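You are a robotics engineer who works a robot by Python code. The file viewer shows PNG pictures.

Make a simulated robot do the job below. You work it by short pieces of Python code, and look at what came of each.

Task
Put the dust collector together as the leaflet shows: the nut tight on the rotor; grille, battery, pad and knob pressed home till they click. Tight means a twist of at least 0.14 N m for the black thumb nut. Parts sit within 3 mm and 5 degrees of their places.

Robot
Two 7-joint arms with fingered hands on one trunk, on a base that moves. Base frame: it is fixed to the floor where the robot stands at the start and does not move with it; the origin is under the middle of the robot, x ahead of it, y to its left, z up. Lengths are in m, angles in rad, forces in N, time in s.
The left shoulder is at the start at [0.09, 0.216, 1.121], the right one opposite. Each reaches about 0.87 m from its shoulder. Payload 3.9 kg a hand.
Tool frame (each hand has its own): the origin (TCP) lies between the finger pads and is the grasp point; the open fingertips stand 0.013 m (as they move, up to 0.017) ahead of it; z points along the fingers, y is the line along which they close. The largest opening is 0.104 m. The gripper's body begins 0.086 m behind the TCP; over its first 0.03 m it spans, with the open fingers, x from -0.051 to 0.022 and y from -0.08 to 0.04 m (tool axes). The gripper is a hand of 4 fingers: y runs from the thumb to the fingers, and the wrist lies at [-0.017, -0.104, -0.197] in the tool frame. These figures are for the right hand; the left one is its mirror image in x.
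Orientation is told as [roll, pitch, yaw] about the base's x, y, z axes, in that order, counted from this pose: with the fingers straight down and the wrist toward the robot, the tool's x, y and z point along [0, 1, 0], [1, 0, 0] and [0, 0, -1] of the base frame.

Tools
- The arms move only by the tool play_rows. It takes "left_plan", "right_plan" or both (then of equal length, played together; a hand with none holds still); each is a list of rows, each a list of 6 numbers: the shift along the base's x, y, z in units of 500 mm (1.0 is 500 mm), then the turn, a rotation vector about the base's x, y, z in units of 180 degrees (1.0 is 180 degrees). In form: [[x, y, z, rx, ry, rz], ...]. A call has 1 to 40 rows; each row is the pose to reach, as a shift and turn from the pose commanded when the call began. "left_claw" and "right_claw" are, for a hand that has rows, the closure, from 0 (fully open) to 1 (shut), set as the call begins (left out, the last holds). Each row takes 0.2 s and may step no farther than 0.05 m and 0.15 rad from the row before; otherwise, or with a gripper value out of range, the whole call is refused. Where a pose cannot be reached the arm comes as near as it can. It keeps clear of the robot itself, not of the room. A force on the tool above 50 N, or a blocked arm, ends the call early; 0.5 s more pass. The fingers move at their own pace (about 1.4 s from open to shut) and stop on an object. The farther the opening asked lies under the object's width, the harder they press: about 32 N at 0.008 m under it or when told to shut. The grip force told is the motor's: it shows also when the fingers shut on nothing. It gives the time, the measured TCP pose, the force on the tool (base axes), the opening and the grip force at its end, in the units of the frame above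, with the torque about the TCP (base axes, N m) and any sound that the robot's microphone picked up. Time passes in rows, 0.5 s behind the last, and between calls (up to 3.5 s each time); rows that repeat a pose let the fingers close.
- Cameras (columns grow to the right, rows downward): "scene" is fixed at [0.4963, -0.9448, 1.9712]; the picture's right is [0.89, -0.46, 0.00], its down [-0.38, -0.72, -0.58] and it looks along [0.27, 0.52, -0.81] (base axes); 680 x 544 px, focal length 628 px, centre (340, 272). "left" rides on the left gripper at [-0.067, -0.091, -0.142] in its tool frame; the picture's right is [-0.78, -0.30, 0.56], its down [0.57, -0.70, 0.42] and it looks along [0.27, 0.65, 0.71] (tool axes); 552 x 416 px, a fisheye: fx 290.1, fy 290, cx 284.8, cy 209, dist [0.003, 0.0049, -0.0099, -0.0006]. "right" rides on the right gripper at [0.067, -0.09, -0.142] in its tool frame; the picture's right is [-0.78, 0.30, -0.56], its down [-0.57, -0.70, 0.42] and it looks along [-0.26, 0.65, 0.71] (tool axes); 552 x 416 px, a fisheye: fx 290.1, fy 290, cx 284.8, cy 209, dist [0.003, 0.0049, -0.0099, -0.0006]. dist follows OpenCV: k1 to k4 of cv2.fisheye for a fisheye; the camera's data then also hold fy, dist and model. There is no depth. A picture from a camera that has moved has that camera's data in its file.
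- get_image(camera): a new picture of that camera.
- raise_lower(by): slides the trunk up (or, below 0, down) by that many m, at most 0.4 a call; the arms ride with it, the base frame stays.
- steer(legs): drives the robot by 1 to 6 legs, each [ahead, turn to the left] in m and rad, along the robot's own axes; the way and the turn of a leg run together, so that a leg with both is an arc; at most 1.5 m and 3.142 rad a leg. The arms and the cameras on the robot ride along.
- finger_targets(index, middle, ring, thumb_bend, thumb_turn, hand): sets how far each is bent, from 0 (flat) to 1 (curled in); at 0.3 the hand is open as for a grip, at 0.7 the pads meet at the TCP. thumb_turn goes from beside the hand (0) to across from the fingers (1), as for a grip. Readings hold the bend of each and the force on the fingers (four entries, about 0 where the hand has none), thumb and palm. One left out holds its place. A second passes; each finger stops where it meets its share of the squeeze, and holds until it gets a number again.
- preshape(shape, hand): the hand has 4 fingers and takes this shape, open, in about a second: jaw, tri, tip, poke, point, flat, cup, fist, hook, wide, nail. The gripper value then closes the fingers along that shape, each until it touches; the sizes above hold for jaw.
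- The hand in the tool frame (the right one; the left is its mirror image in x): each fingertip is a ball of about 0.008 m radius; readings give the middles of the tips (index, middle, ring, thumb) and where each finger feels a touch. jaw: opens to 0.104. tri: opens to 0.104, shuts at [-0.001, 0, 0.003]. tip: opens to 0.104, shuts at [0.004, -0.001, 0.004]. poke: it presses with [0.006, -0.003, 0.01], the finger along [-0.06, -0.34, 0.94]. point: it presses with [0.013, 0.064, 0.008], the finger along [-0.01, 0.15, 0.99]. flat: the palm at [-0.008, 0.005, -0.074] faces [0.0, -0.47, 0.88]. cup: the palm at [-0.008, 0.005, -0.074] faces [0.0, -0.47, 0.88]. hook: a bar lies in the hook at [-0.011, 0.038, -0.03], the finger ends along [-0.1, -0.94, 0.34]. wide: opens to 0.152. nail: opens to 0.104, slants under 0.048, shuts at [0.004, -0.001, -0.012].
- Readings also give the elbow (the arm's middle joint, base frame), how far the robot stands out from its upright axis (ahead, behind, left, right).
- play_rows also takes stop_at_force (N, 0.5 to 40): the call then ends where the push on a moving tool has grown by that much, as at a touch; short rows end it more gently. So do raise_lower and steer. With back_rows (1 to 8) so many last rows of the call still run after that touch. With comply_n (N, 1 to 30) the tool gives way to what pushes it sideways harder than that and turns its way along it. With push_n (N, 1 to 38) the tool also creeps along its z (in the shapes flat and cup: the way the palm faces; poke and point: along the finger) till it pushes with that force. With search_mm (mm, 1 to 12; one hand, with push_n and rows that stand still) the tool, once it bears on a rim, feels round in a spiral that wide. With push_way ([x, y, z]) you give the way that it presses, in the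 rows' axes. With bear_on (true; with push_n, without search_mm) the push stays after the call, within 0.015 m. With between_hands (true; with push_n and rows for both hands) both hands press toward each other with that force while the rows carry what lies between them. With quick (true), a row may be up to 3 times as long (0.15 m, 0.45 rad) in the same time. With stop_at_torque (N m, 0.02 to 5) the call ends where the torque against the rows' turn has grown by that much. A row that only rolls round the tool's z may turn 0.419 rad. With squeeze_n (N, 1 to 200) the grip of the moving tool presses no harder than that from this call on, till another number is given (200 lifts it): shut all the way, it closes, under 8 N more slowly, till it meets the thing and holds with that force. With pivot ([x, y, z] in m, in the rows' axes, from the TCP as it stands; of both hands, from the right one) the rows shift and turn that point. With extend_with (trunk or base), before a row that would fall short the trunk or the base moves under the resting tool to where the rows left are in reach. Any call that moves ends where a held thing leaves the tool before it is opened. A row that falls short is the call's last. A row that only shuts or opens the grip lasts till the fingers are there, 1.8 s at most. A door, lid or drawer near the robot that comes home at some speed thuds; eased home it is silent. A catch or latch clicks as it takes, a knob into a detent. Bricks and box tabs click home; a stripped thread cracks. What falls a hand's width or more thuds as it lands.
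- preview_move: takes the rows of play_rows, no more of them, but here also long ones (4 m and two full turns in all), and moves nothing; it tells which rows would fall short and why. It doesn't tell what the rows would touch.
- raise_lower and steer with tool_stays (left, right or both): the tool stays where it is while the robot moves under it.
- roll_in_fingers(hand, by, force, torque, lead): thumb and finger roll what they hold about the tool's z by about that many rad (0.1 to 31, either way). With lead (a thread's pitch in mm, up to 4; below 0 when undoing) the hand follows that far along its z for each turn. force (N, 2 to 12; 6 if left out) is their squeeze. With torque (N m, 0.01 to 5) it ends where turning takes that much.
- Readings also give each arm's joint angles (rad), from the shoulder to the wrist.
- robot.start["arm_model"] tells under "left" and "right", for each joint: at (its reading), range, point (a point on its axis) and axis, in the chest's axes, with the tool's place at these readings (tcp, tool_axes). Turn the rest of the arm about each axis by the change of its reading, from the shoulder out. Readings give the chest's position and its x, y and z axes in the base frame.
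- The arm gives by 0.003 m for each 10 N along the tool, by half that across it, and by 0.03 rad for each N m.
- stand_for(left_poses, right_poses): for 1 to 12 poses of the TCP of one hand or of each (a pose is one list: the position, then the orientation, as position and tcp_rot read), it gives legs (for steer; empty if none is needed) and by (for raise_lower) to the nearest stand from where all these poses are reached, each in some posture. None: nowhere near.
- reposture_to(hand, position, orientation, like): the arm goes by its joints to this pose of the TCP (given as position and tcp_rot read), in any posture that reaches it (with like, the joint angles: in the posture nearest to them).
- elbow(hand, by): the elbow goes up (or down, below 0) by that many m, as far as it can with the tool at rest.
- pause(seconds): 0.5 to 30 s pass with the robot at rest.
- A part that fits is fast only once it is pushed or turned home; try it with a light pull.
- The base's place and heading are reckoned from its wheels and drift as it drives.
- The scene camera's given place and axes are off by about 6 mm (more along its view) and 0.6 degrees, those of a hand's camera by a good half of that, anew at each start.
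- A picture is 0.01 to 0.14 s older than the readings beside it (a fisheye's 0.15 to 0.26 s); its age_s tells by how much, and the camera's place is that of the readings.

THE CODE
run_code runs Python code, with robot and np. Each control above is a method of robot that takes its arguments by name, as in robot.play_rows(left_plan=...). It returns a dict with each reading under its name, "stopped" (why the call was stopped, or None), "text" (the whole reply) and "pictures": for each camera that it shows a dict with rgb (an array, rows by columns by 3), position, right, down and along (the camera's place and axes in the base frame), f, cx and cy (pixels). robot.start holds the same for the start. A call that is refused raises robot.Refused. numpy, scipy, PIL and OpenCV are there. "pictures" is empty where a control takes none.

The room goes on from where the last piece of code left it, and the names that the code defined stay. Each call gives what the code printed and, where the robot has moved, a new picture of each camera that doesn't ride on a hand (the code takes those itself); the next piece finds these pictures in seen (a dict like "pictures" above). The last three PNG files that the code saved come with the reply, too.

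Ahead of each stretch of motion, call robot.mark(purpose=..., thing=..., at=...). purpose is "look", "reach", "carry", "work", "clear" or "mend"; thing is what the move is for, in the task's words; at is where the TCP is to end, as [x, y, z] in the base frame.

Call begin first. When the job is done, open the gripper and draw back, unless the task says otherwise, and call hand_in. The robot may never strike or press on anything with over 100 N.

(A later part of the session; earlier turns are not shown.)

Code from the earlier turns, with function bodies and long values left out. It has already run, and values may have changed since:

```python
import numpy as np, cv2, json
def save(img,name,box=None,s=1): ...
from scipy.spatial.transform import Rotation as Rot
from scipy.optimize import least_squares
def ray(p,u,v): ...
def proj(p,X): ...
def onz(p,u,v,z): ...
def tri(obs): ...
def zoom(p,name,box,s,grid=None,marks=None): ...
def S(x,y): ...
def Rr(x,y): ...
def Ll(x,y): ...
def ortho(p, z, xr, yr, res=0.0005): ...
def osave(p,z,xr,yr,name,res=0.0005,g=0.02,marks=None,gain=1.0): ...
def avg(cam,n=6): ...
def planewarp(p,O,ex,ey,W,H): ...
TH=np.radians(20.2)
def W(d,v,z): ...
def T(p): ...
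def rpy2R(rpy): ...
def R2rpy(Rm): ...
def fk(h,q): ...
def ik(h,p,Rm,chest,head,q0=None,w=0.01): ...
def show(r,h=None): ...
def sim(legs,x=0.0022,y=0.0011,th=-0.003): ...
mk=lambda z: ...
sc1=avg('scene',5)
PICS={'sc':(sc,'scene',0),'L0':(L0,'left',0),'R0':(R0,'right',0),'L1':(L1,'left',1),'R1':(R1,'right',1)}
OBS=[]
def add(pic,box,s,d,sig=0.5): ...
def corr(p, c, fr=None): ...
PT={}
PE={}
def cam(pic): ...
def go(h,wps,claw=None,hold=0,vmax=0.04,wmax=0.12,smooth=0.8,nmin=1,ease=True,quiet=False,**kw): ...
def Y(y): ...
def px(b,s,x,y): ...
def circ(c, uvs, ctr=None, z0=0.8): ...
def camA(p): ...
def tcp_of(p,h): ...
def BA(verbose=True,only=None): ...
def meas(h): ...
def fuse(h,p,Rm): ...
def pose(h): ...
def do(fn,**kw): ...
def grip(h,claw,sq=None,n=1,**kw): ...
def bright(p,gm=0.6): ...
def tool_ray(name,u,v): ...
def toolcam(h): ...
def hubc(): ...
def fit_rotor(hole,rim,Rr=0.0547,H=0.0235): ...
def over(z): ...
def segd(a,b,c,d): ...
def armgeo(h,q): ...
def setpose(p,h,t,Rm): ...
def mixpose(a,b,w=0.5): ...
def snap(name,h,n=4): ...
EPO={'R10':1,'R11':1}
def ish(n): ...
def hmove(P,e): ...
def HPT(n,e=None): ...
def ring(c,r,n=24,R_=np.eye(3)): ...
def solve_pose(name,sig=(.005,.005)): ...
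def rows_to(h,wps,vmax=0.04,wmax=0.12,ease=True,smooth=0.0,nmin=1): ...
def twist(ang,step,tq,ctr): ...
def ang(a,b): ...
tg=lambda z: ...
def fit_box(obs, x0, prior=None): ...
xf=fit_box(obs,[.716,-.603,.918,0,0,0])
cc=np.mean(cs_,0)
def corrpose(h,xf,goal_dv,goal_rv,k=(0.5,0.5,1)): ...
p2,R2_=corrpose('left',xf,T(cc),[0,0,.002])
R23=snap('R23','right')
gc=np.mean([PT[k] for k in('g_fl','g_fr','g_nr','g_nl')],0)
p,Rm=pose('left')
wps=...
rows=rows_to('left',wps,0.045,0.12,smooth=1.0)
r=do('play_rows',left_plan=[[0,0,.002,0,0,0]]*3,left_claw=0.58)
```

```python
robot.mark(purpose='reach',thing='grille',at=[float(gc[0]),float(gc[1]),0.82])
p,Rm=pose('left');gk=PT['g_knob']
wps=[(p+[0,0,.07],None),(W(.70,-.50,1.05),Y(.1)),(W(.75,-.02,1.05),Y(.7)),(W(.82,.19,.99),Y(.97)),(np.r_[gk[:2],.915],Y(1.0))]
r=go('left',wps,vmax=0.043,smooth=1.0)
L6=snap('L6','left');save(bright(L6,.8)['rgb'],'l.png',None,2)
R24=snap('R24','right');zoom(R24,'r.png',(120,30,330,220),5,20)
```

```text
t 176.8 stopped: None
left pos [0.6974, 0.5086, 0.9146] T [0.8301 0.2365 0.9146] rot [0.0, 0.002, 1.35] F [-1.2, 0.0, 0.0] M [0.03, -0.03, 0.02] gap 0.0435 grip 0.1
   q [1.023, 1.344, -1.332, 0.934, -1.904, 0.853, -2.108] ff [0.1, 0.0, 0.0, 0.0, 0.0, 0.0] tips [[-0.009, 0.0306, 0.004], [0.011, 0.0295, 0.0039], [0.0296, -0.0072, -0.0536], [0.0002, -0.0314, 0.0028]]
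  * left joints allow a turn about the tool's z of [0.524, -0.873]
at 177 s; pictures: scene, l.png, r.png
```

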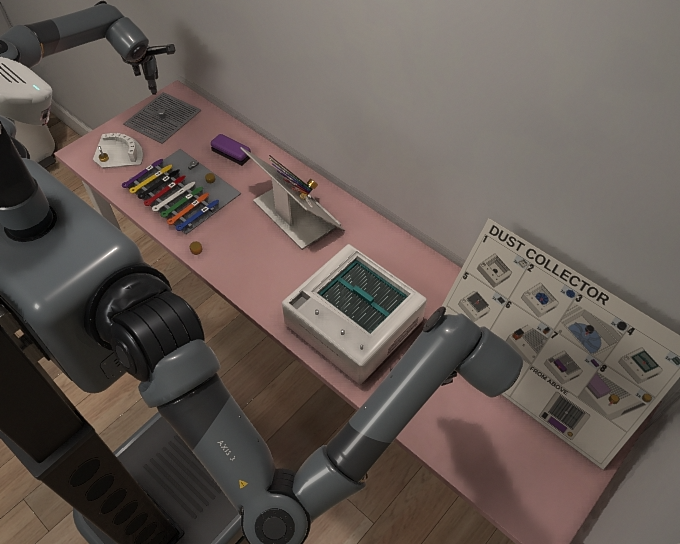

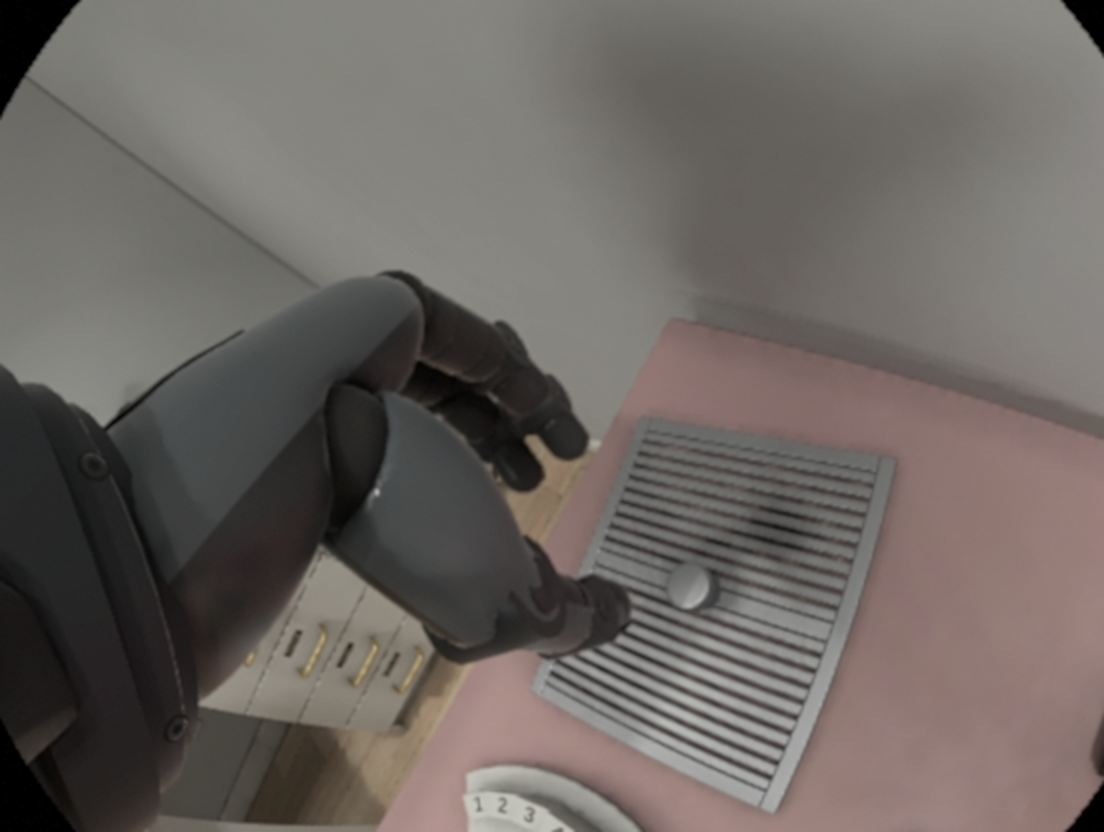

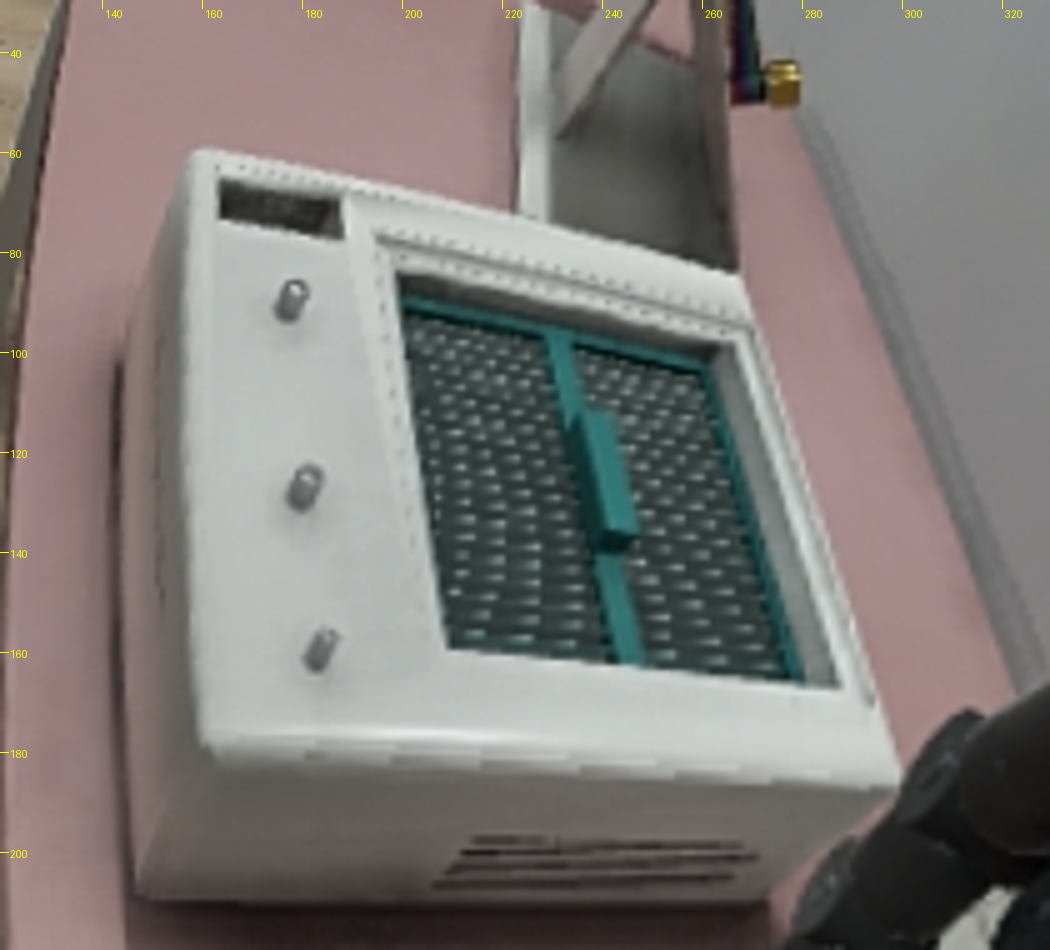

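```python
zoom(bright(L6,.8),'l.png',(255,195,465,416),5,20,proj(cam('L6'),[PT[k] for k in('g_fl','g_fr','g_nr','g_nl','g_knob')]))
```

```text
at 177 s; pictures: l.png
```

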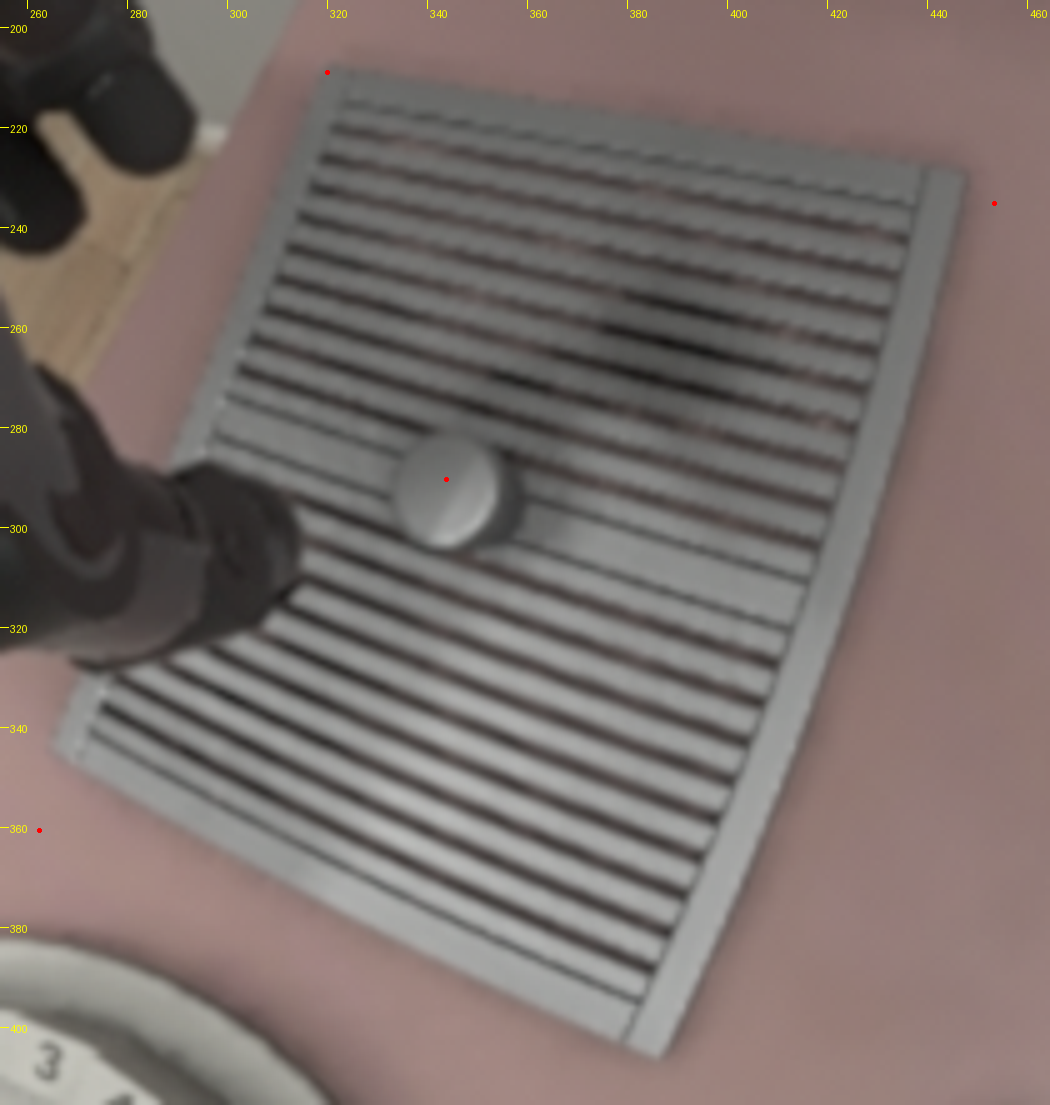

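```python
OBS[:]=[o for o in OBS if not(o[0]=='L0' and o[1].startswith('g_'))]
add('L0',(140,300),6,dict(g_fl=(128,357),g_fr=(265,120),g_nr=(452,382),g_nl=(288,628),g_knob=(230,367)),1.5)
b=(255,195)
dg=dict(g_fl=(326,62),g_fr=(968,174),g_nr=(664,1060),g_nl=(52,750),g_knob=(446,490))
add('L6',b,5,dg,0.5)
BA(only=list(dg))
c=cam('L6')
for z in (.803,.805):
    Q={k:onz(c,*px(b,5,*v),z) for k,v in dg.items() if k!='g_knob'}
    print(z,T(np.mean(list(Q.values()),0)),[np.round(np.linalg.norm(Q[i]-Q[j]),4) for i,j in(('g_fl','g_nl'),('g_fr','g_nr'),('g_fl','g_fr'),('g_nl','g_nr'))],ang(Q['g_fl'],Q['g_nl']),ang(Q['g_fr'],Q['g_nr']),ang(Q['g_fl'],Q['g_fr'])-np.pi/2,ang(Q['g_nl'],Q['g_nr'])-np.pi/2)
    print(circ(c,[px(b,5,*q) for q in[(392,490),(446,432),(501,485),(442,549)]],np.mean(list(Q.values()),0)))
```

```text
rms 0.5742777432189959
 bad R7 cav_fl [ 0.3645 -1.1691]
 bad R21 cav_nl [-0.9995 -1.6689]
scene [ 0.0002 -0.0021  0.0018  0.0025  0.0021 -0.0004]
left [ 0.0016  0.0024 -0.0002 -0.0037 -0.0002 -0.0021]
right [ 0.001  -0.0012 -0.0069 -0.0038  0.0017 -0.0047]
fr [-0.0021 -0.0031  0.0045]
HP {1: array([ 0.0009, -0.0002,  0.0029]), 2: array([-0.0002,  0.0006, -0.0004])}
g_fl [0.7319 0.6105 0.8015] T [0.8977 0.3202 0.8015] sd [1.2 4.8 5.2]
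g_fr [0.8021 0.4852 0.8016] T [0.9203 0.1783 0.8016] sd [1.4 1.8 3.1]
g_knob [0.697  0.5053 0.8235] T [0.8286 0.2336 0.8235] sd [1.1 2.  3.1]
g_nl [0.5902 0.5292 0.8008] T [0.7366 0.2928 0.8008] sd [1.6 1.9 2.6]
g_nr [0.6611 0.4046 0.8011] T [0.7602 0.1514 0.8011] sd [1.1 1.3 2.3]
0.803 [0.8289 0.2349 0.803 ] [np.float64(0.1622), np.float64(0.1614), np.float64(0.1427), np.float64(0.142)] 0.17135390921864746 0.1671616243560517 0.15816337260103186 0.16416165376977032
(array([0.8212, 0.0105]), np.float64(0.00048432382782066276))
0.805 [0.8289 0.234  0.805 ] [np.float64(0.161), np.float64(0.1601), np.float64(0.1415), np.float64(0.1409)] 0.17135390921864802 0.16716162435605136 0.15816337260103142 0.16416165376977032
(array([0.823 , 0.0104]), np.float64(0.00048047963040623483))
at 177 s; pictures: none, as the robot has not moved
```

```python
gk=W(.8289,.2342,0);Rgr=Y(1.0);off=np.array([.001,-.001,0])
tg=lambda z:np.r_[gk[:2],z]-Rgr@off
r=go('left',[(tg(.835),Rgr)],claw=0.62,vmax=0.03,quiet=True)
r=go('left',[(tg(.814),Rgr)],vmax=0.005,ease=False,stop_at_force=2)
L7=snap('L7','left');zoom(bright(L7,.7),'l.png',(220,170,400,350),6,20,proj(toolcam('left'),ring([.001,-.001,meas('left')[0][2]-.8225],.0104)))
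```

```text
t 180.1 stopped: stopped in row 5 (left hand): the force on the tool changed by as much as was asked; the commanded pose now lies on the row's line, as far along as the tool got
left pos [0.6979, 0.5072, 0.8173] T [0.8301 0.235  0.8173] rot [-0.001, 0.002, 1.35] F [0.4, 0.3, 0.2] M [0.03, -0.01, -0.03] gap 0.0403 grip 0.2
   q [0.915, 1.129, -1.346, 0.686, -1.915, 0.693, -2.108] ff [0.2, 0.1, 0.0, 0.0, 0.1, 0.2] tips [[-0.0093, 0.0262, 0.0048], [0.0115, 0.0279, 0.0038], [0.0296, -0.0072, -0.0536], [0.0001, -0.0286, 0.0032]]
  * left joints allow a turn about the tool's z of [0.349, -0.524]
  * stopped in row 5 (left hand) the force on the tool changed by as much as was asked; the commanded pose now lies on the row's line, as far along as the tool got
at 180 s; pictures: scene, l.png
```

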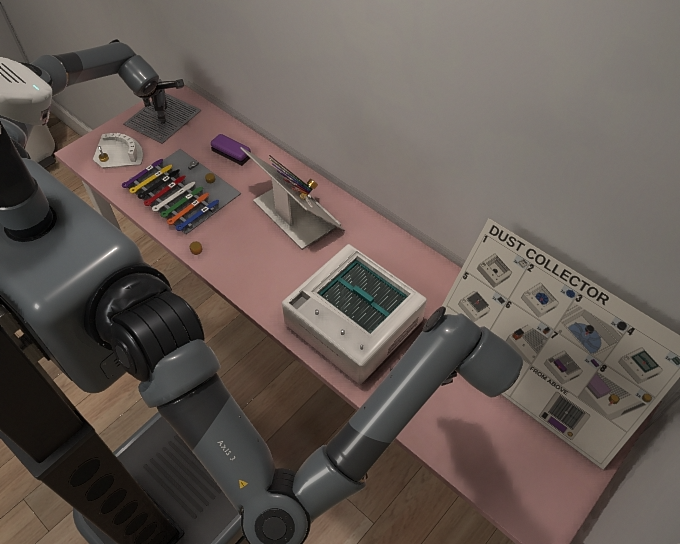

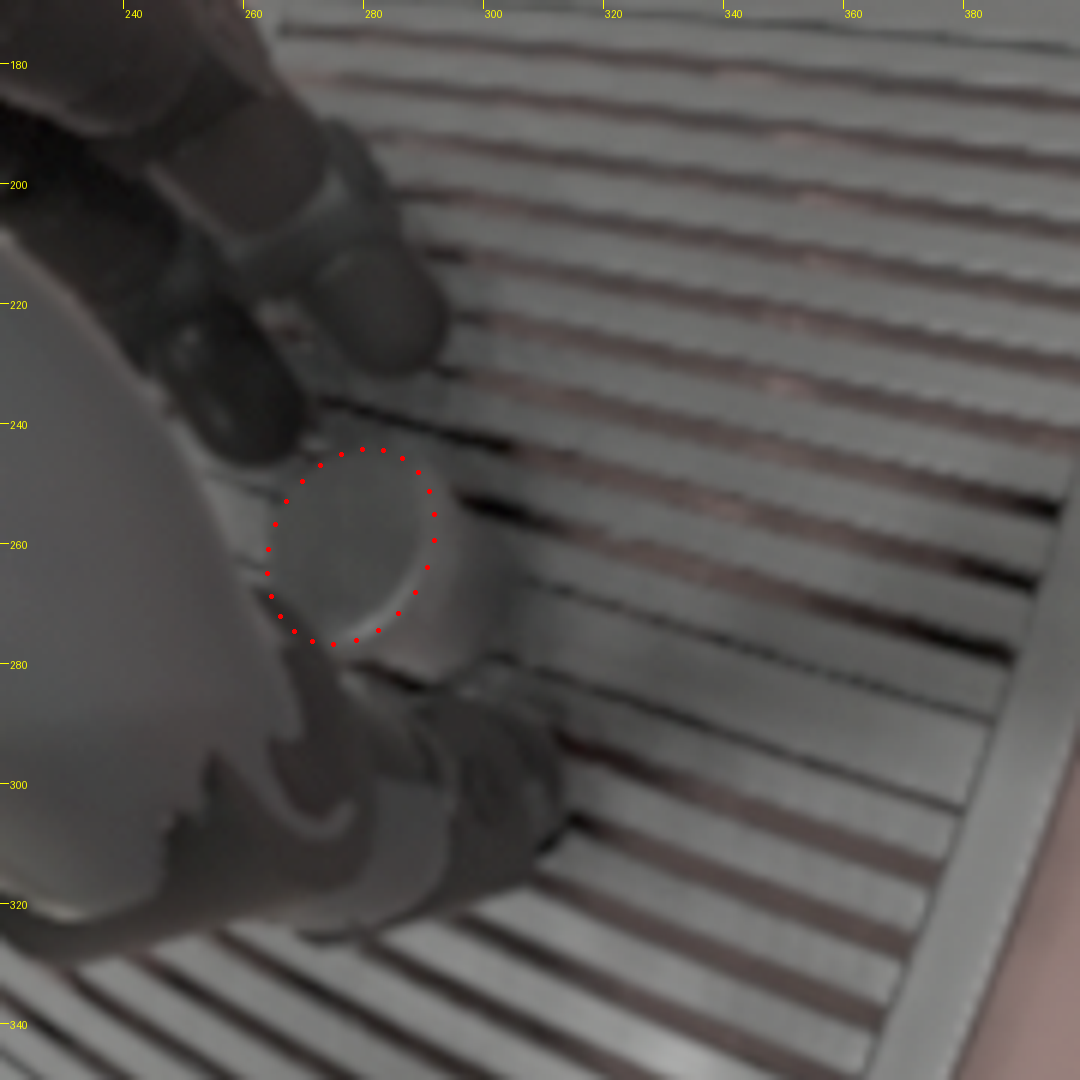

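```python
r=do('play_rows',left_plan=[[0,0,.0015,0,0,0]]*7,left_claw=1.0,squeeze_n=18);show(r,'left')
L8=snap('L8','left')
tt=np.array(r['left_fingertips'])[[0,1,3],:2]
s=least_squares(lambda q:np.linalg.norm(tt-q[:2],axis=1)-q[2],[0,0,.017]);print(s.x);off=np.r_[s.x[:2],0]
robot.mark(purpose='carry',thing='grille',at=[0.88,-0.319,0.903])
p,Rm=pose('left');yaw_now=R2rpy(Rm)[2]-TH;Rpl=Y(yaw_now-1.735)
tg=lambda z:np.r_[cc[:2],z]-Rpl@off
wps=[(p+[0,0,.05],None),(W(.80,.20,.97),Y(.9)),(W(.73,0,1.04),Y(.55)),(W(.69,-.43,1.04),Y(-.4)),(tg(1.0),Rpl),(tg(.928),Rpl)]
rows=rows_to('left',wps,0.04,0.1,smooth=1.0);print(len(rows),robot.preview_move(left_plan=rows)['text'])
assert r['left_gripper_force']>10 and 0.010<r['left_finger_gap']<0.025
r=go('left',wps,vmax=0.04,wmax=0.1,smooth=1.0)
L9=snap('L9','left');save(bright(L9,.8)['rgb'],'l.png',None,2)
R25=snap('R25','right');zoom(R25,'r.png',(120,30,330,220),5,20)
```

```text
t 182.0 stopped: None
left pos [0.6979, 0.5072, 0.8177] T [0.8301 0.235  0.8177] rot [0.0, 0.002, 1.35] F [0.1, -0.3, 0.3] M [0.01, 0.02, 0.01] gap 0.0142 grip 10.9
   q [0.915, 1.131, -1.346, 0.689, -1.916, 0.695, -2.107] ff [1.2, 1.2, 0.0, 0.0, 2.2, 0.0] tips [[-0.0081, 0.0123, 0.0044], [0.0108, 0.0101, 0.0035], [0.0296, -0.0072, -0.0536], [-0.0002, -0.0197, 0.0036]]
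  * left_mean force [0.19, 0.01, -0.2]
  * left_touch [[-0.0051, 0.0072, 0.0002], [0.0082, 0.0063, -0.0009], None, [0.0, -0.0132, -0.0006]]
  * right_mean force [-0.03, 0.07, 0.0]
  * left joints allow a turn about the tool's z of [0.349, -0.524]
[-0.0003 -0.0027  0.017 ]
30 every row is in reach
left fingertips at the last pose, as now bent (base frame): [[0.891, -0.332, 0.924], [0.896, -0.313, 0.925], [0.887, -0.289, 0.981], [0.865, -0.313, 0.925]]
t 188.5 stopped: None
left pos [0.8833, -0.3188, 0.9265] T [ 0.7189 -0.6042  0.9265] rot [-0.006, -0.003, -0.385] F [-0.5, 0.8, -2.1] M [0.0, 0.01, 0.01] gap 0.0084 grip 18.0
   q [1.414, 0.195, -1.367, 1.248, -2.133, 0.906, -2.412] ff [9.8, 9.6, 0.0, 0.1, 18.8, 0.0] tips [[-0.0078, 0.0098, 0.0039], [0.011, 0.0084, 0.0026], [0.03, -0.0055, -0.0632], [0.0, -0.0168, 0.0032]]
  * left_touch [[-0.0054, 0.0074, 0.0019], [0.0068, 0.005, 0.0068], None, [-0.0007, -0.014, 0.0026]]
  * left joints allow a turn about the tool's z of [0.349, -1.047]
at 189 s; pictures: scene, l.png, r.png
```

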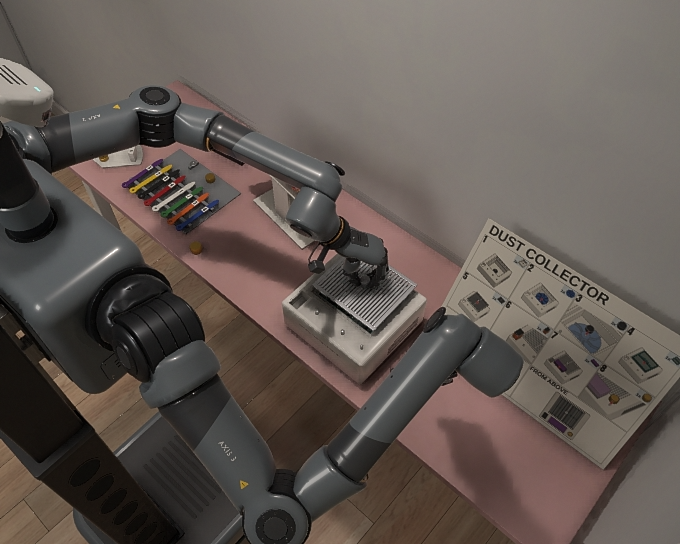

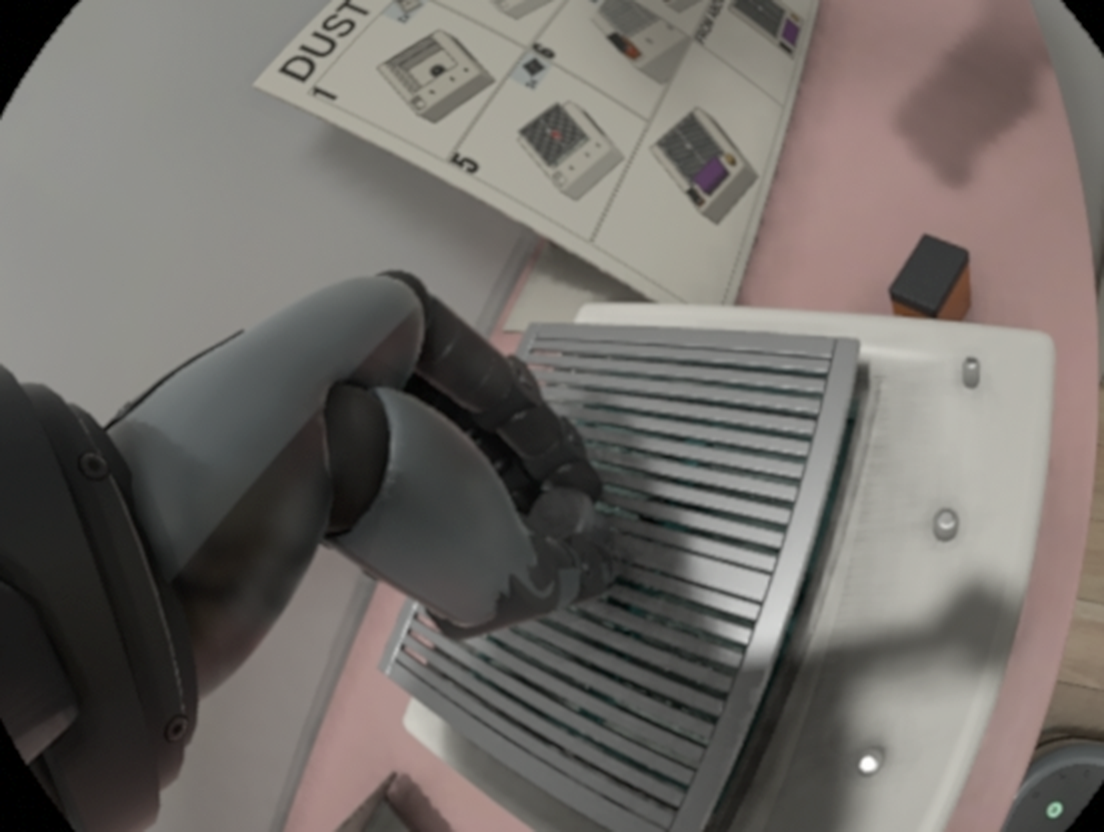

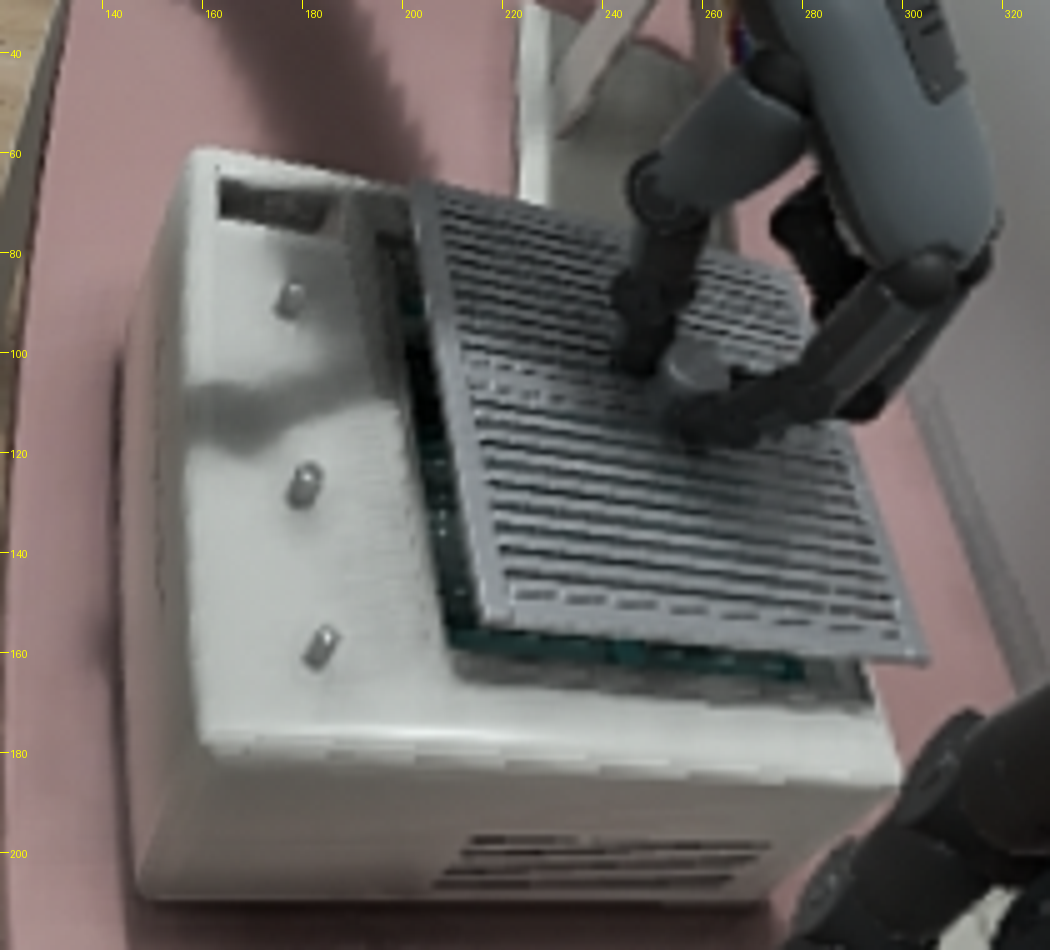

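```python
zoom(bright(L9,.8),'l.png',(240,100,540,416),3.6,20,proj(cam('L9'),[HPT(k) for k in('stud1','stud2','stud3')]+[PT[k] for k in('b1','b2','b3','b4')]))
zoom(bright(L9,.8),'a.png',(170,270,290,400),7,20)
zoom(bright(R25,.8),'r.png',(170,50,320,180),7,20,proj(cam('R25'),[HPT(k) for k in('stud1','stud2','stud3','reb_nl')]))
```

```text
at 189 s; pictures: l.png, a.png, r.png
```

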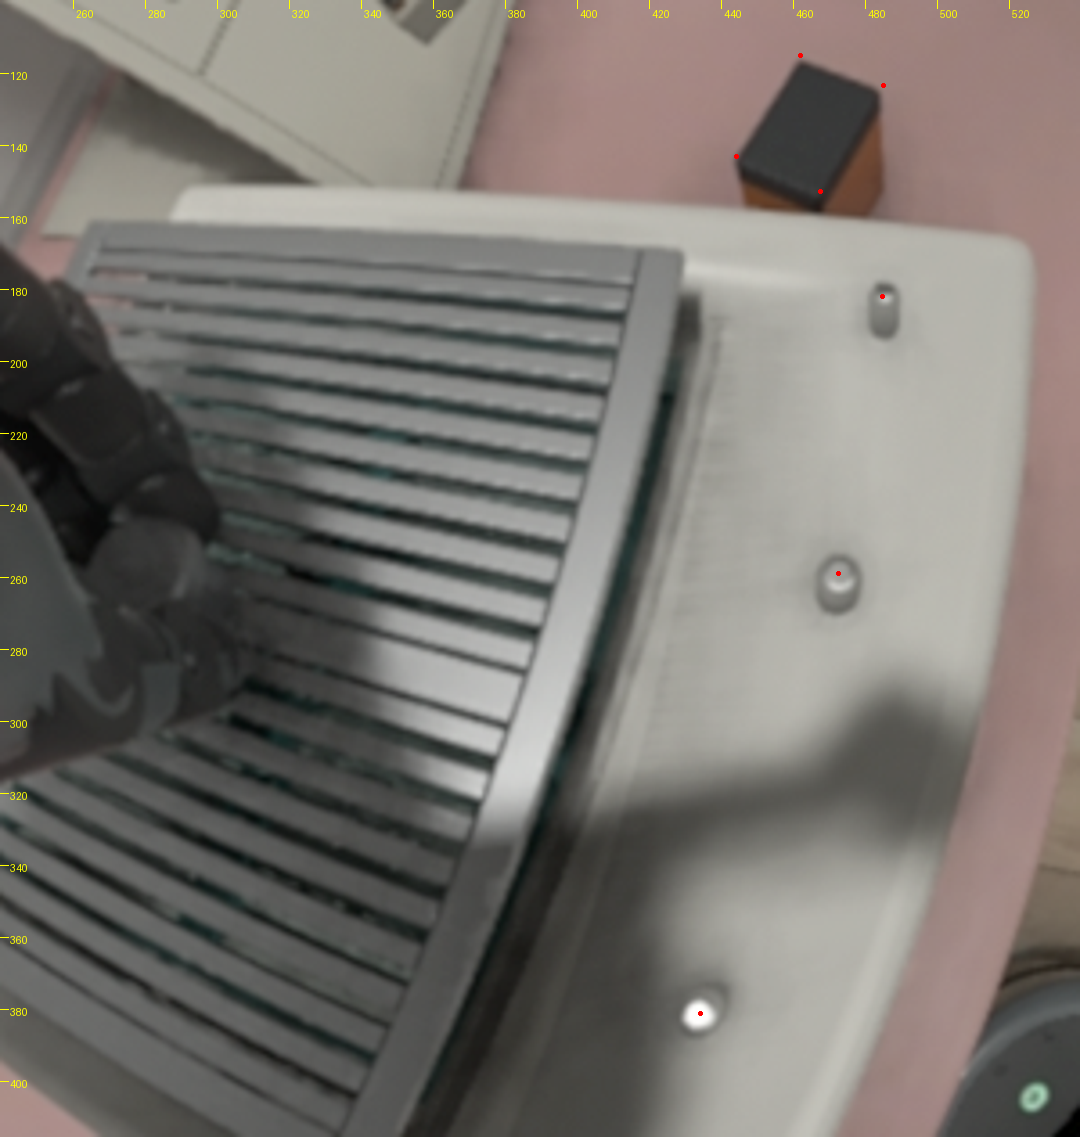

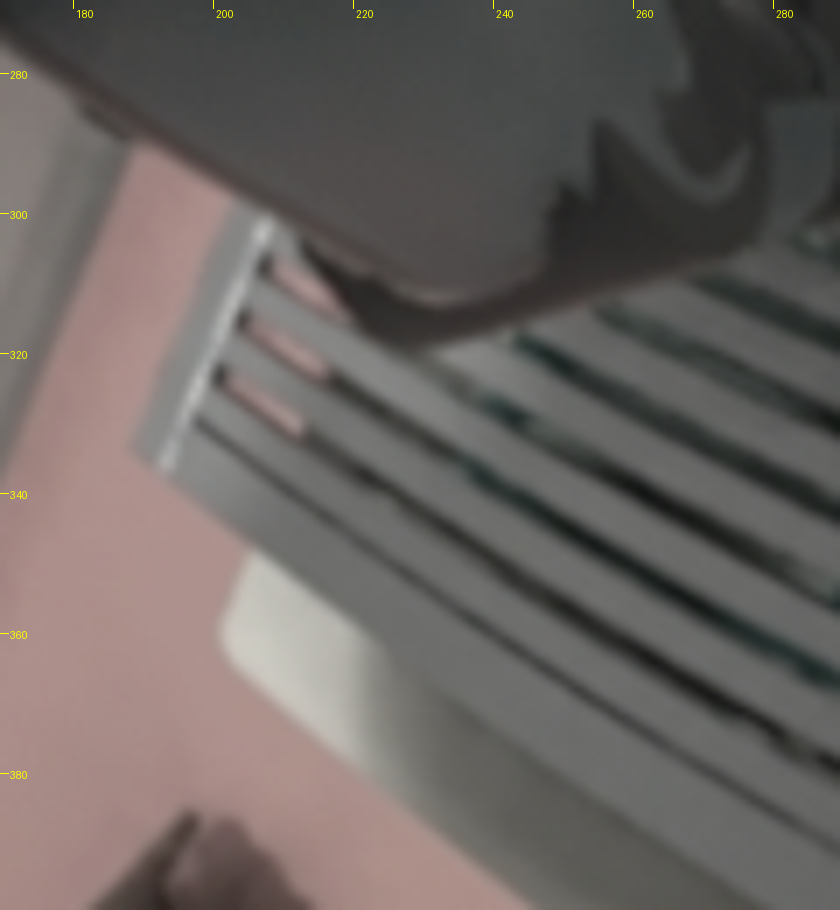

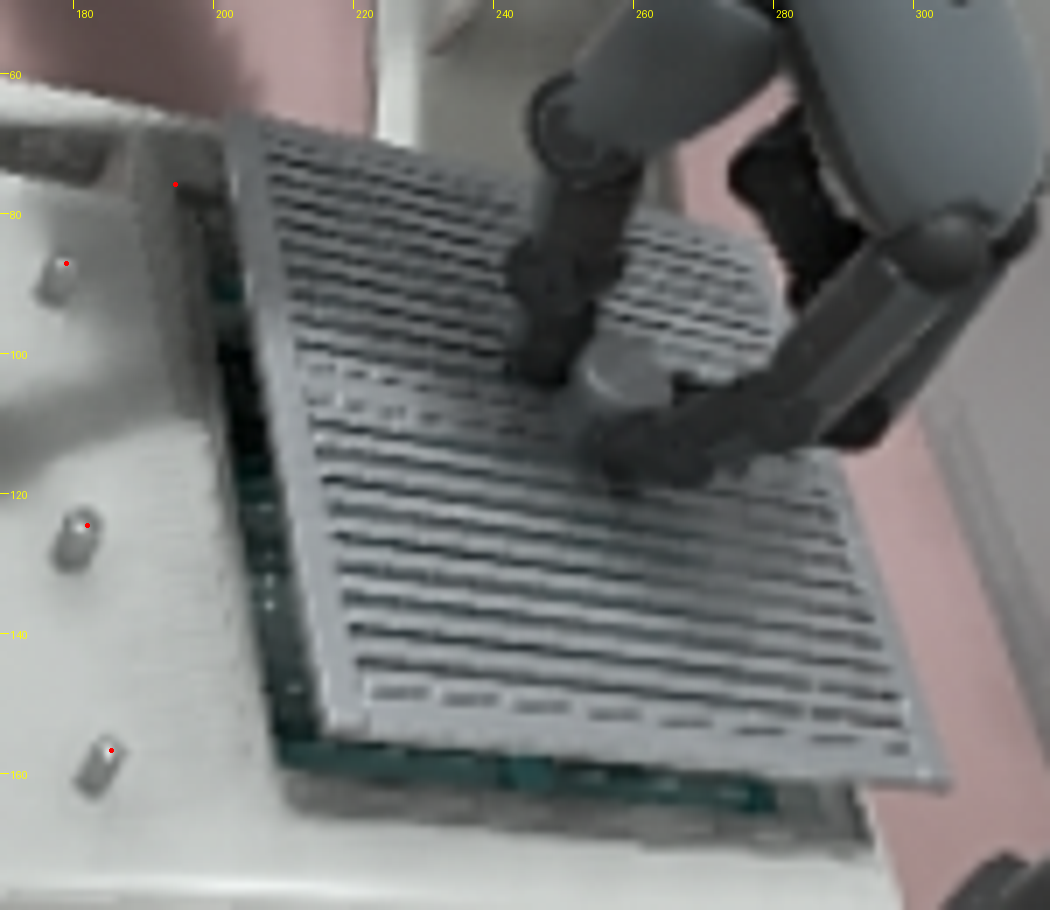

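```python
add('L9',(240,100),3.6,dict(stud1=(699,1014),stud2=(839,576),stud3=(884,295)),0.5)
add('L9',(240,100),3.6,dict(b1=(735,161),b2=(802,60),b3=(882,90),b4=(819,197)),0.9)
add('R25',(170,50),7,dict(stud1=(64,264),stud2=(85,521),stud3=(110,747),reb_fr=(879,856),reb_nr=(287,812)),0.6)
for o in list(OBS):
    if o[0]=='R21' and o[1] in('b1','b2','b3','b4','leafBL'): OBS.append(('R25',)+o[1:])
BA(only=['reb_fl','reb_fr','reb_nl','reb_nr','b1','b2','b3','b4'])
print(PE['L9'],PE['R25'])
a,b_=.0710,.0809;b=(170,50)
obs=[('L9',(a,-b_,0),px((240,100),3.6,92,221)),('L9',(-a,-b_,0),px((240,100),3.6,686,249)),('L9',(a,b_,0),px((170,270),7,128,448)),
('R25',(-a,b_,0),px(b,7,228,113)),('R25',(-a,-b_,0),px(b,7,326,726)),('R25',(a,-b_,0),px(b,7,952,779)),('R25',(a,b_,0),px(b,7,762,246))]
xf=fit_box(obs,[.716,-.603,.913,0,0,0])
rs=[HPT(k) for k in('reb_fl','reb_fr','reb_nl','reb_nr')];print(T(np.mean(rs,0)),[T(c) for c in rs])
cs_=[HPT(k) for k in('cav_fl','cav_fr','cav_nl','cav_nr')];cc=np.mean(cs_,0);print(T(cc),'yaw',ang(HPT('stud1'),HPT('stud3'))-np.pi/2,ang(rs[0],rs[2]),ang(rs[1],rs[3]),ang(rs[0],rs[1])-np.pi/2,ang(rs[2],rs[3])-np.pi/2)
```

```text
rms 0.6880203083719356
 bad R7 cav_fl [ 0.3386 -1.1723]
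 bad R21 cav_nl [-1.009 -1.613]
 bad R25 reb_nr [-5.3163 -0.5118]
scene [ 0.     -0.0021  0.0018  0.0026  0.0022 -0.0007]
left [ 0.0016  0.0023 -0.0004 -0.004  -0.0004 -0.0022]
right [ 0.0008 -0.0012 -0.007  -0.0039  0.0023 -0.0046]
fr [-0.0022 -0.0029  0.0041]
HP {1: array([ 0.0008, -0.0002,  0.0031]), 2: array([-0.0001,  0.0004, -0.0001])}
b1 [ 0.8793 -0.4819  0.8446] T [ 0.6588 -0.7559  0.8446] sd [0.8 0.7 1.2]
b2 [ 0.8778 -0.5203  0.8452] T [ 0.6442 -0.7914  0.8452] sd [0.8 0.7 1.2]
b3 [ 0.8525 -0.5204  0.8444] T [ 0.6204 -0.7828  0.8444] sd [0.8 0.7 1.3]
b4 [ 0.8539 -0.4814  0.8448] T [ 0.6352 -0.7466  0.8448] sd [0.8 0.7 1.2]
reb_fl [ 0.919  -0.2171  0.8883] T [ 0.7875 -0.5211  0.8883] sd [0.9 0.9 1.2]
reb_fr [ 0.9789 -0.3692  0.8854] T [ 0.7913 -0.6845  0.8854] sd [1.7 1.2 2.1]
reb_nl [ 0.7846 -0.2674  0.8882] T [ 0.644  -0.5219  0.8882] sd [0.7 0.9 1.3]
reb_nr [ 0.8431 -0.4209  0.8827] T [ 0.6459 -0.6862  0.8827] sd [0.9 0.7 1.9]
[ 0.     -0.0001  0.      0.0004 -0.     -0.0007] [ 0.0001  0.0002 -0.0001 -0.0011  0.0004 -0.0002]
fit [ 0.7182 -0.6041  0.9136  0.0152 -0.0188  0.0215] sd [0.0004 0.0004 0.0004 0.0058 0.0057 0.0036] res [-0.1 -0.4 -0.3  0.4  0.6 -0.2 -0.4 -0.5  0.1 -0.2  0.4  0.9 -0.1 -1. ]
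[ 0.7172 -0.603   0.8862] [array([ 0.7876, -0.5207,  0.8883]), array([ 0.7913, -0.684 ,  0.8854]), array([ 0.644 , -0.5214,  0.8882]), array([ 0.646 , -0.6857,  0.8827])]
[ 0.7156 -0.6031  0.8847] yaw 0.005424887536579215 0.004954641418015179 0.011480459079126065 0.022708191545836698 0.01193855791334153
at 189 s; pictures: none, as the robot has not moved
```

```python
OBS[:]=[o for o in OBS if not(o[0]=='R25' and o[1] in('reb_nr','reb_fr'))]
p2,R2_=corrpose('left',xf,[.7157,-.6032],[0,0,.003],k=(.7,.7,1));print(p2-pose('left')[0],p2)
r=go('left',[(np.r_[p2[:2],.917],R2_),(np.r_[p2[:2],.897],R2_)],vmax=0.004,ease=False,smooth=0,stop_at_force=3)
L10=snap('L10','left');R26=snap('R26','right');zoom(bright(R26,.8),'r.png',(170,50,320,180),7,20)
zoom(bright(L10,.8),'l.png',(170,80,540,416),3,20)
```

```text
[-0.0025  0.0002  0.    ] [ 0.8803 -0.3191  0.9275]
t 190.7 stopped: stopped in row 8 (left hand): the force on the tool changed by as much as was asked; the commanded pose now lies on the row's line, as far along as the tool got
left pos [0.8795, -0.3202, 0.9018] T [ 0.7148 -0.6042  0.9018] rot [-0.019, -0.002, -0.402] F [0.4, -0.7, -4.1] M [0.02, -0.06, 0.0] gap 0.0078 grip 18.1
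   q [1.353, 0.18, -1.37, 1.223, -2.164, 0.867, -2.44] ff [11.0, 9.0, 0.0, 0.1, 19.4, 0.0] tips [[-0.0078, 0.0098, 0.0039], [0.0111, 0.0079, 0.0042], [0.0299, -0.0034, -0.0654], [0.0, -0.0168, 0.0032]]
  * left_touch [[-0.0041, 0.0066, 0.0021], [0.0075, 0.0049, 0.0048], None, [-0.0015, -0.0127, 0.001]]
  * left joints allow a turn about the tool's z of [0.175, -1.222]
  * heard snap
  * stopped in row 8 (left hand) the force on the tool changed by as much as was asked; the commanded pose now lies on the row's line, as far along as the tool got
at 191 s; pictures: scene, r.png, l.png
```

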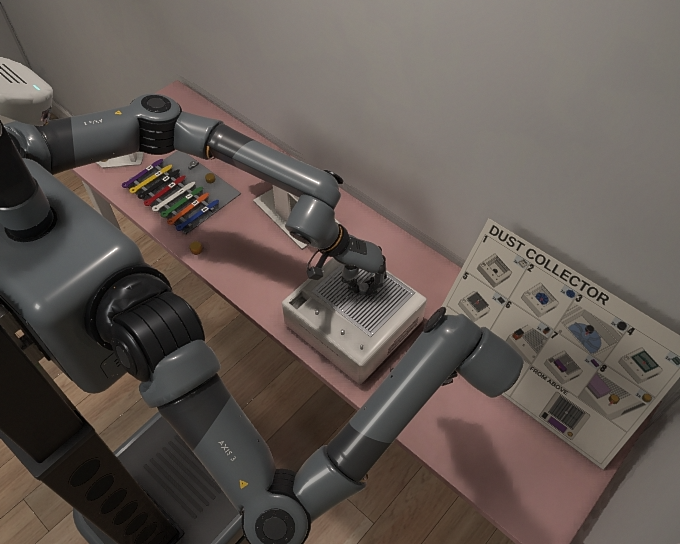

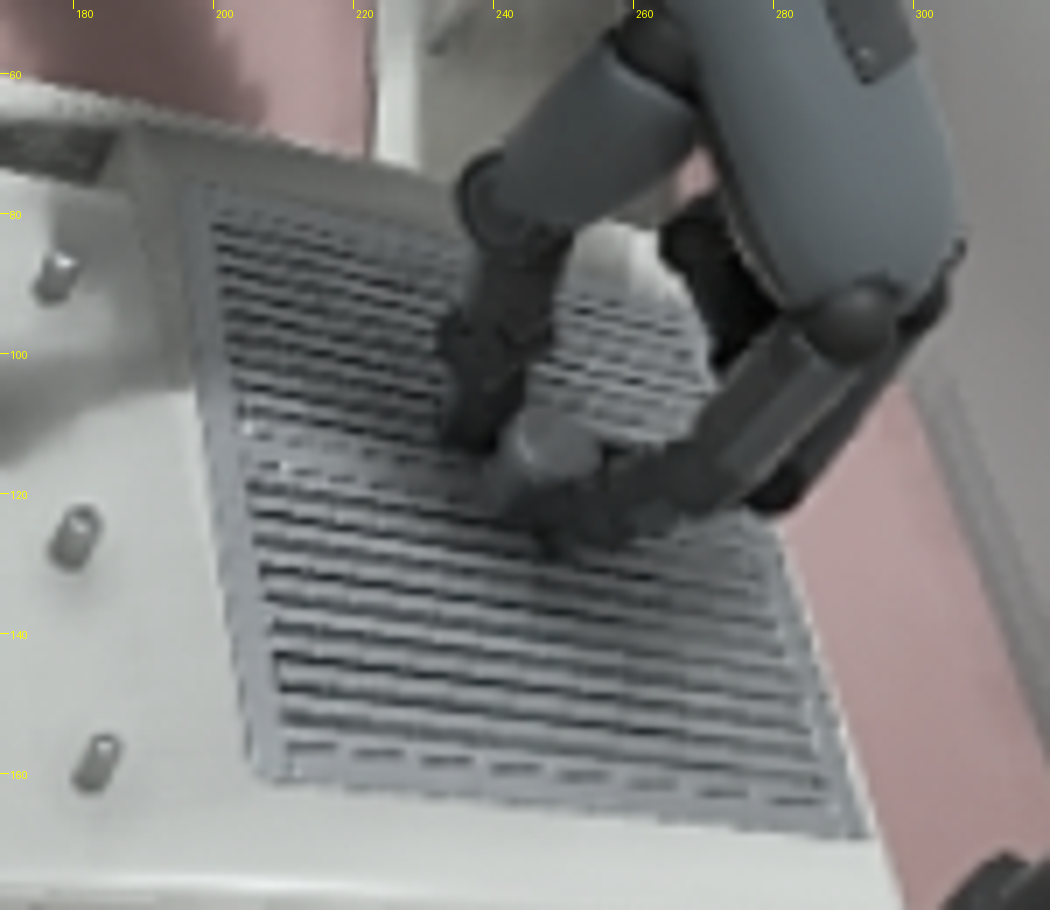

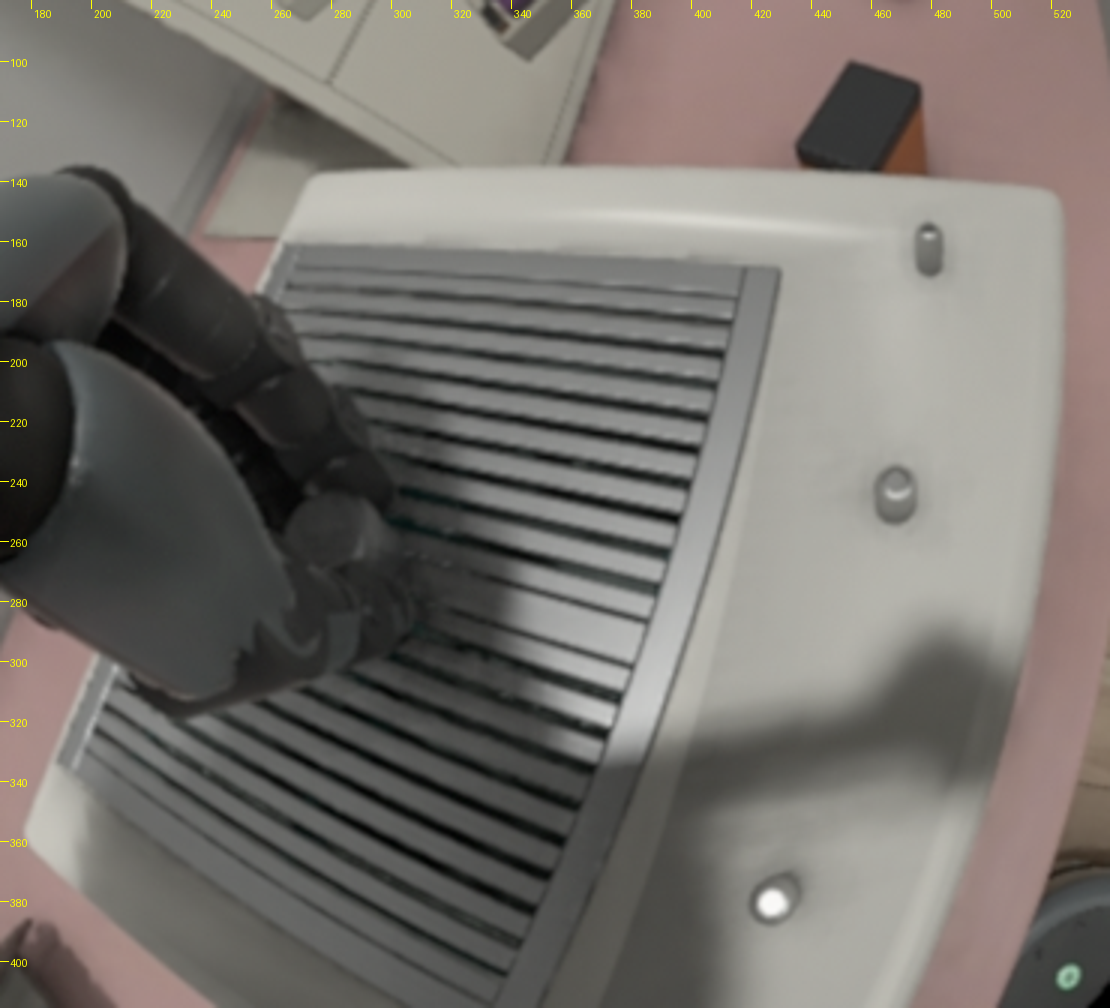

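```python
robot.mark(purpose='work',thing='grille',at=[0.8795,-0.320,0.901])
r=do('play_rows',left_plan=[[0.]*6]*4,push_n=12);show(r,'left')
z0=r['left_position'][2];F0=r['left_ft_force'][2]
dz=(F0+5.5)*0.0003
r=do('play_rows',left_plan=[[0,0,dz/.5*.5,0,0,0],[0,0,dz/.5,0,0,0],[0,0,dz/.5,0,0,0]]);show(r,'left')
```

```text
t 191.8 stopped: None
left pos [0.8794, -0.3202, 0.9016] T [ 0.7147 -0.6042  0.9016] rot [-0.025, -0.003, -0.4] F [-0.1, 0.3, 11.1] M [0.06, 0.16, -0.01] gap 0.0081 grip 17.6
   q [1.351, 0.178, -1.37, 1.216, -2.159, 0.862, -2.445] ff [12.0, 10.6, 0.0, 0.0, 29.1, 0.0] tips [[-0.0078, 0.0098, 0.0039], [0.0121, 0.0078, 0.0034], [0.0299, -0.0034, -0.0654], [0.0002, -0.016, 0.0035]]
  * left_mean force [0.11, -0.09, 9.63]
  * left_touch [[-0.0054, 0.007, 0.0022], [0.0066, 0.0049, 0.0061], None, [-0.002, -0.0158, 0.0049]]
  * right_mean force [-0.37, 0.15, -0.18]
  * left joints allow a turn about the tool's z of [0.175, -1.047]
t 192.5 stopped: None
left pos [0.8795, -0.3202, 0.9017] T [ 0.7148 -0.6042  0.9017] rot [-0.02, -0.003, -0.4] F [-1.1, 0.2, 1.3] M [-0.01, 0.0, -0.03] gap 0.0076 grip 18.3
   q [1.354, 0.18, -1.372, 1.218, -2.159, 0.866, -2.442] ff [11.4, 9.8, 0.0, 0.0, 23.6, 0.0] tips [[-0.0078, 0.0098, 0.0039], [0.0121, 0.0078, 0.0034], [0.0299, -0.0034, -0.0654], [0.0002, -0.016, 0.0035]]
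  * left_touch [[-0.0055, 0.0071, 0.0019], [0.0068, 0.0048, 0.0058], None, [-0.0008, -0.0146, 0.0031]]
  * left joints allow a turn about the tool's z of [0.175, -1.047]
at 193 s; pictures: scene
```

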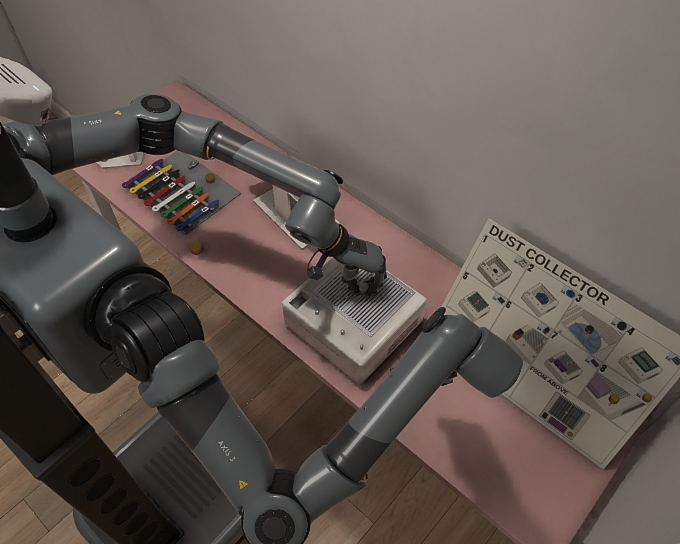

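```python
r=do('play_rows',left_plan=[[0,0,.003/.5,0,0,0]]*2);show(r,'left')
```

```text
t 193.0 stopped: None
left pos [0.8794, -0.3202, 0.9018] T [ 0.7147 -0.6042  0.9018] rot [-0.018, -0.003, -0.4] F [0.3, -0.7, -3.9] M [-0.04, -0.08, 0.01] gap 0.0076 grip 18.4
   q [1.356, 0.183, -1.372, 1.227, -2.162, 0.867, -2.435] ff [11.7, 9.4, 0.1, 0.0, 19.6, 0.1] tips [[-0.0078, 0.0098, 0.0039], [0.0108, 0.0084, 0.0035], [0.0299, -0.0034, -0.0654], [0.0002, -0.016, 0.0035]]
  * left_touch [[-0.0054, 0.0063, 0.0014], [0.0073, 0.0052, 0.0064], None, [-0.0014, -0.0128, 0.0015]]
  * left joints allow a turn about the tool's z of [0.175, -1.222]
at 193 s; pictures: scene
```

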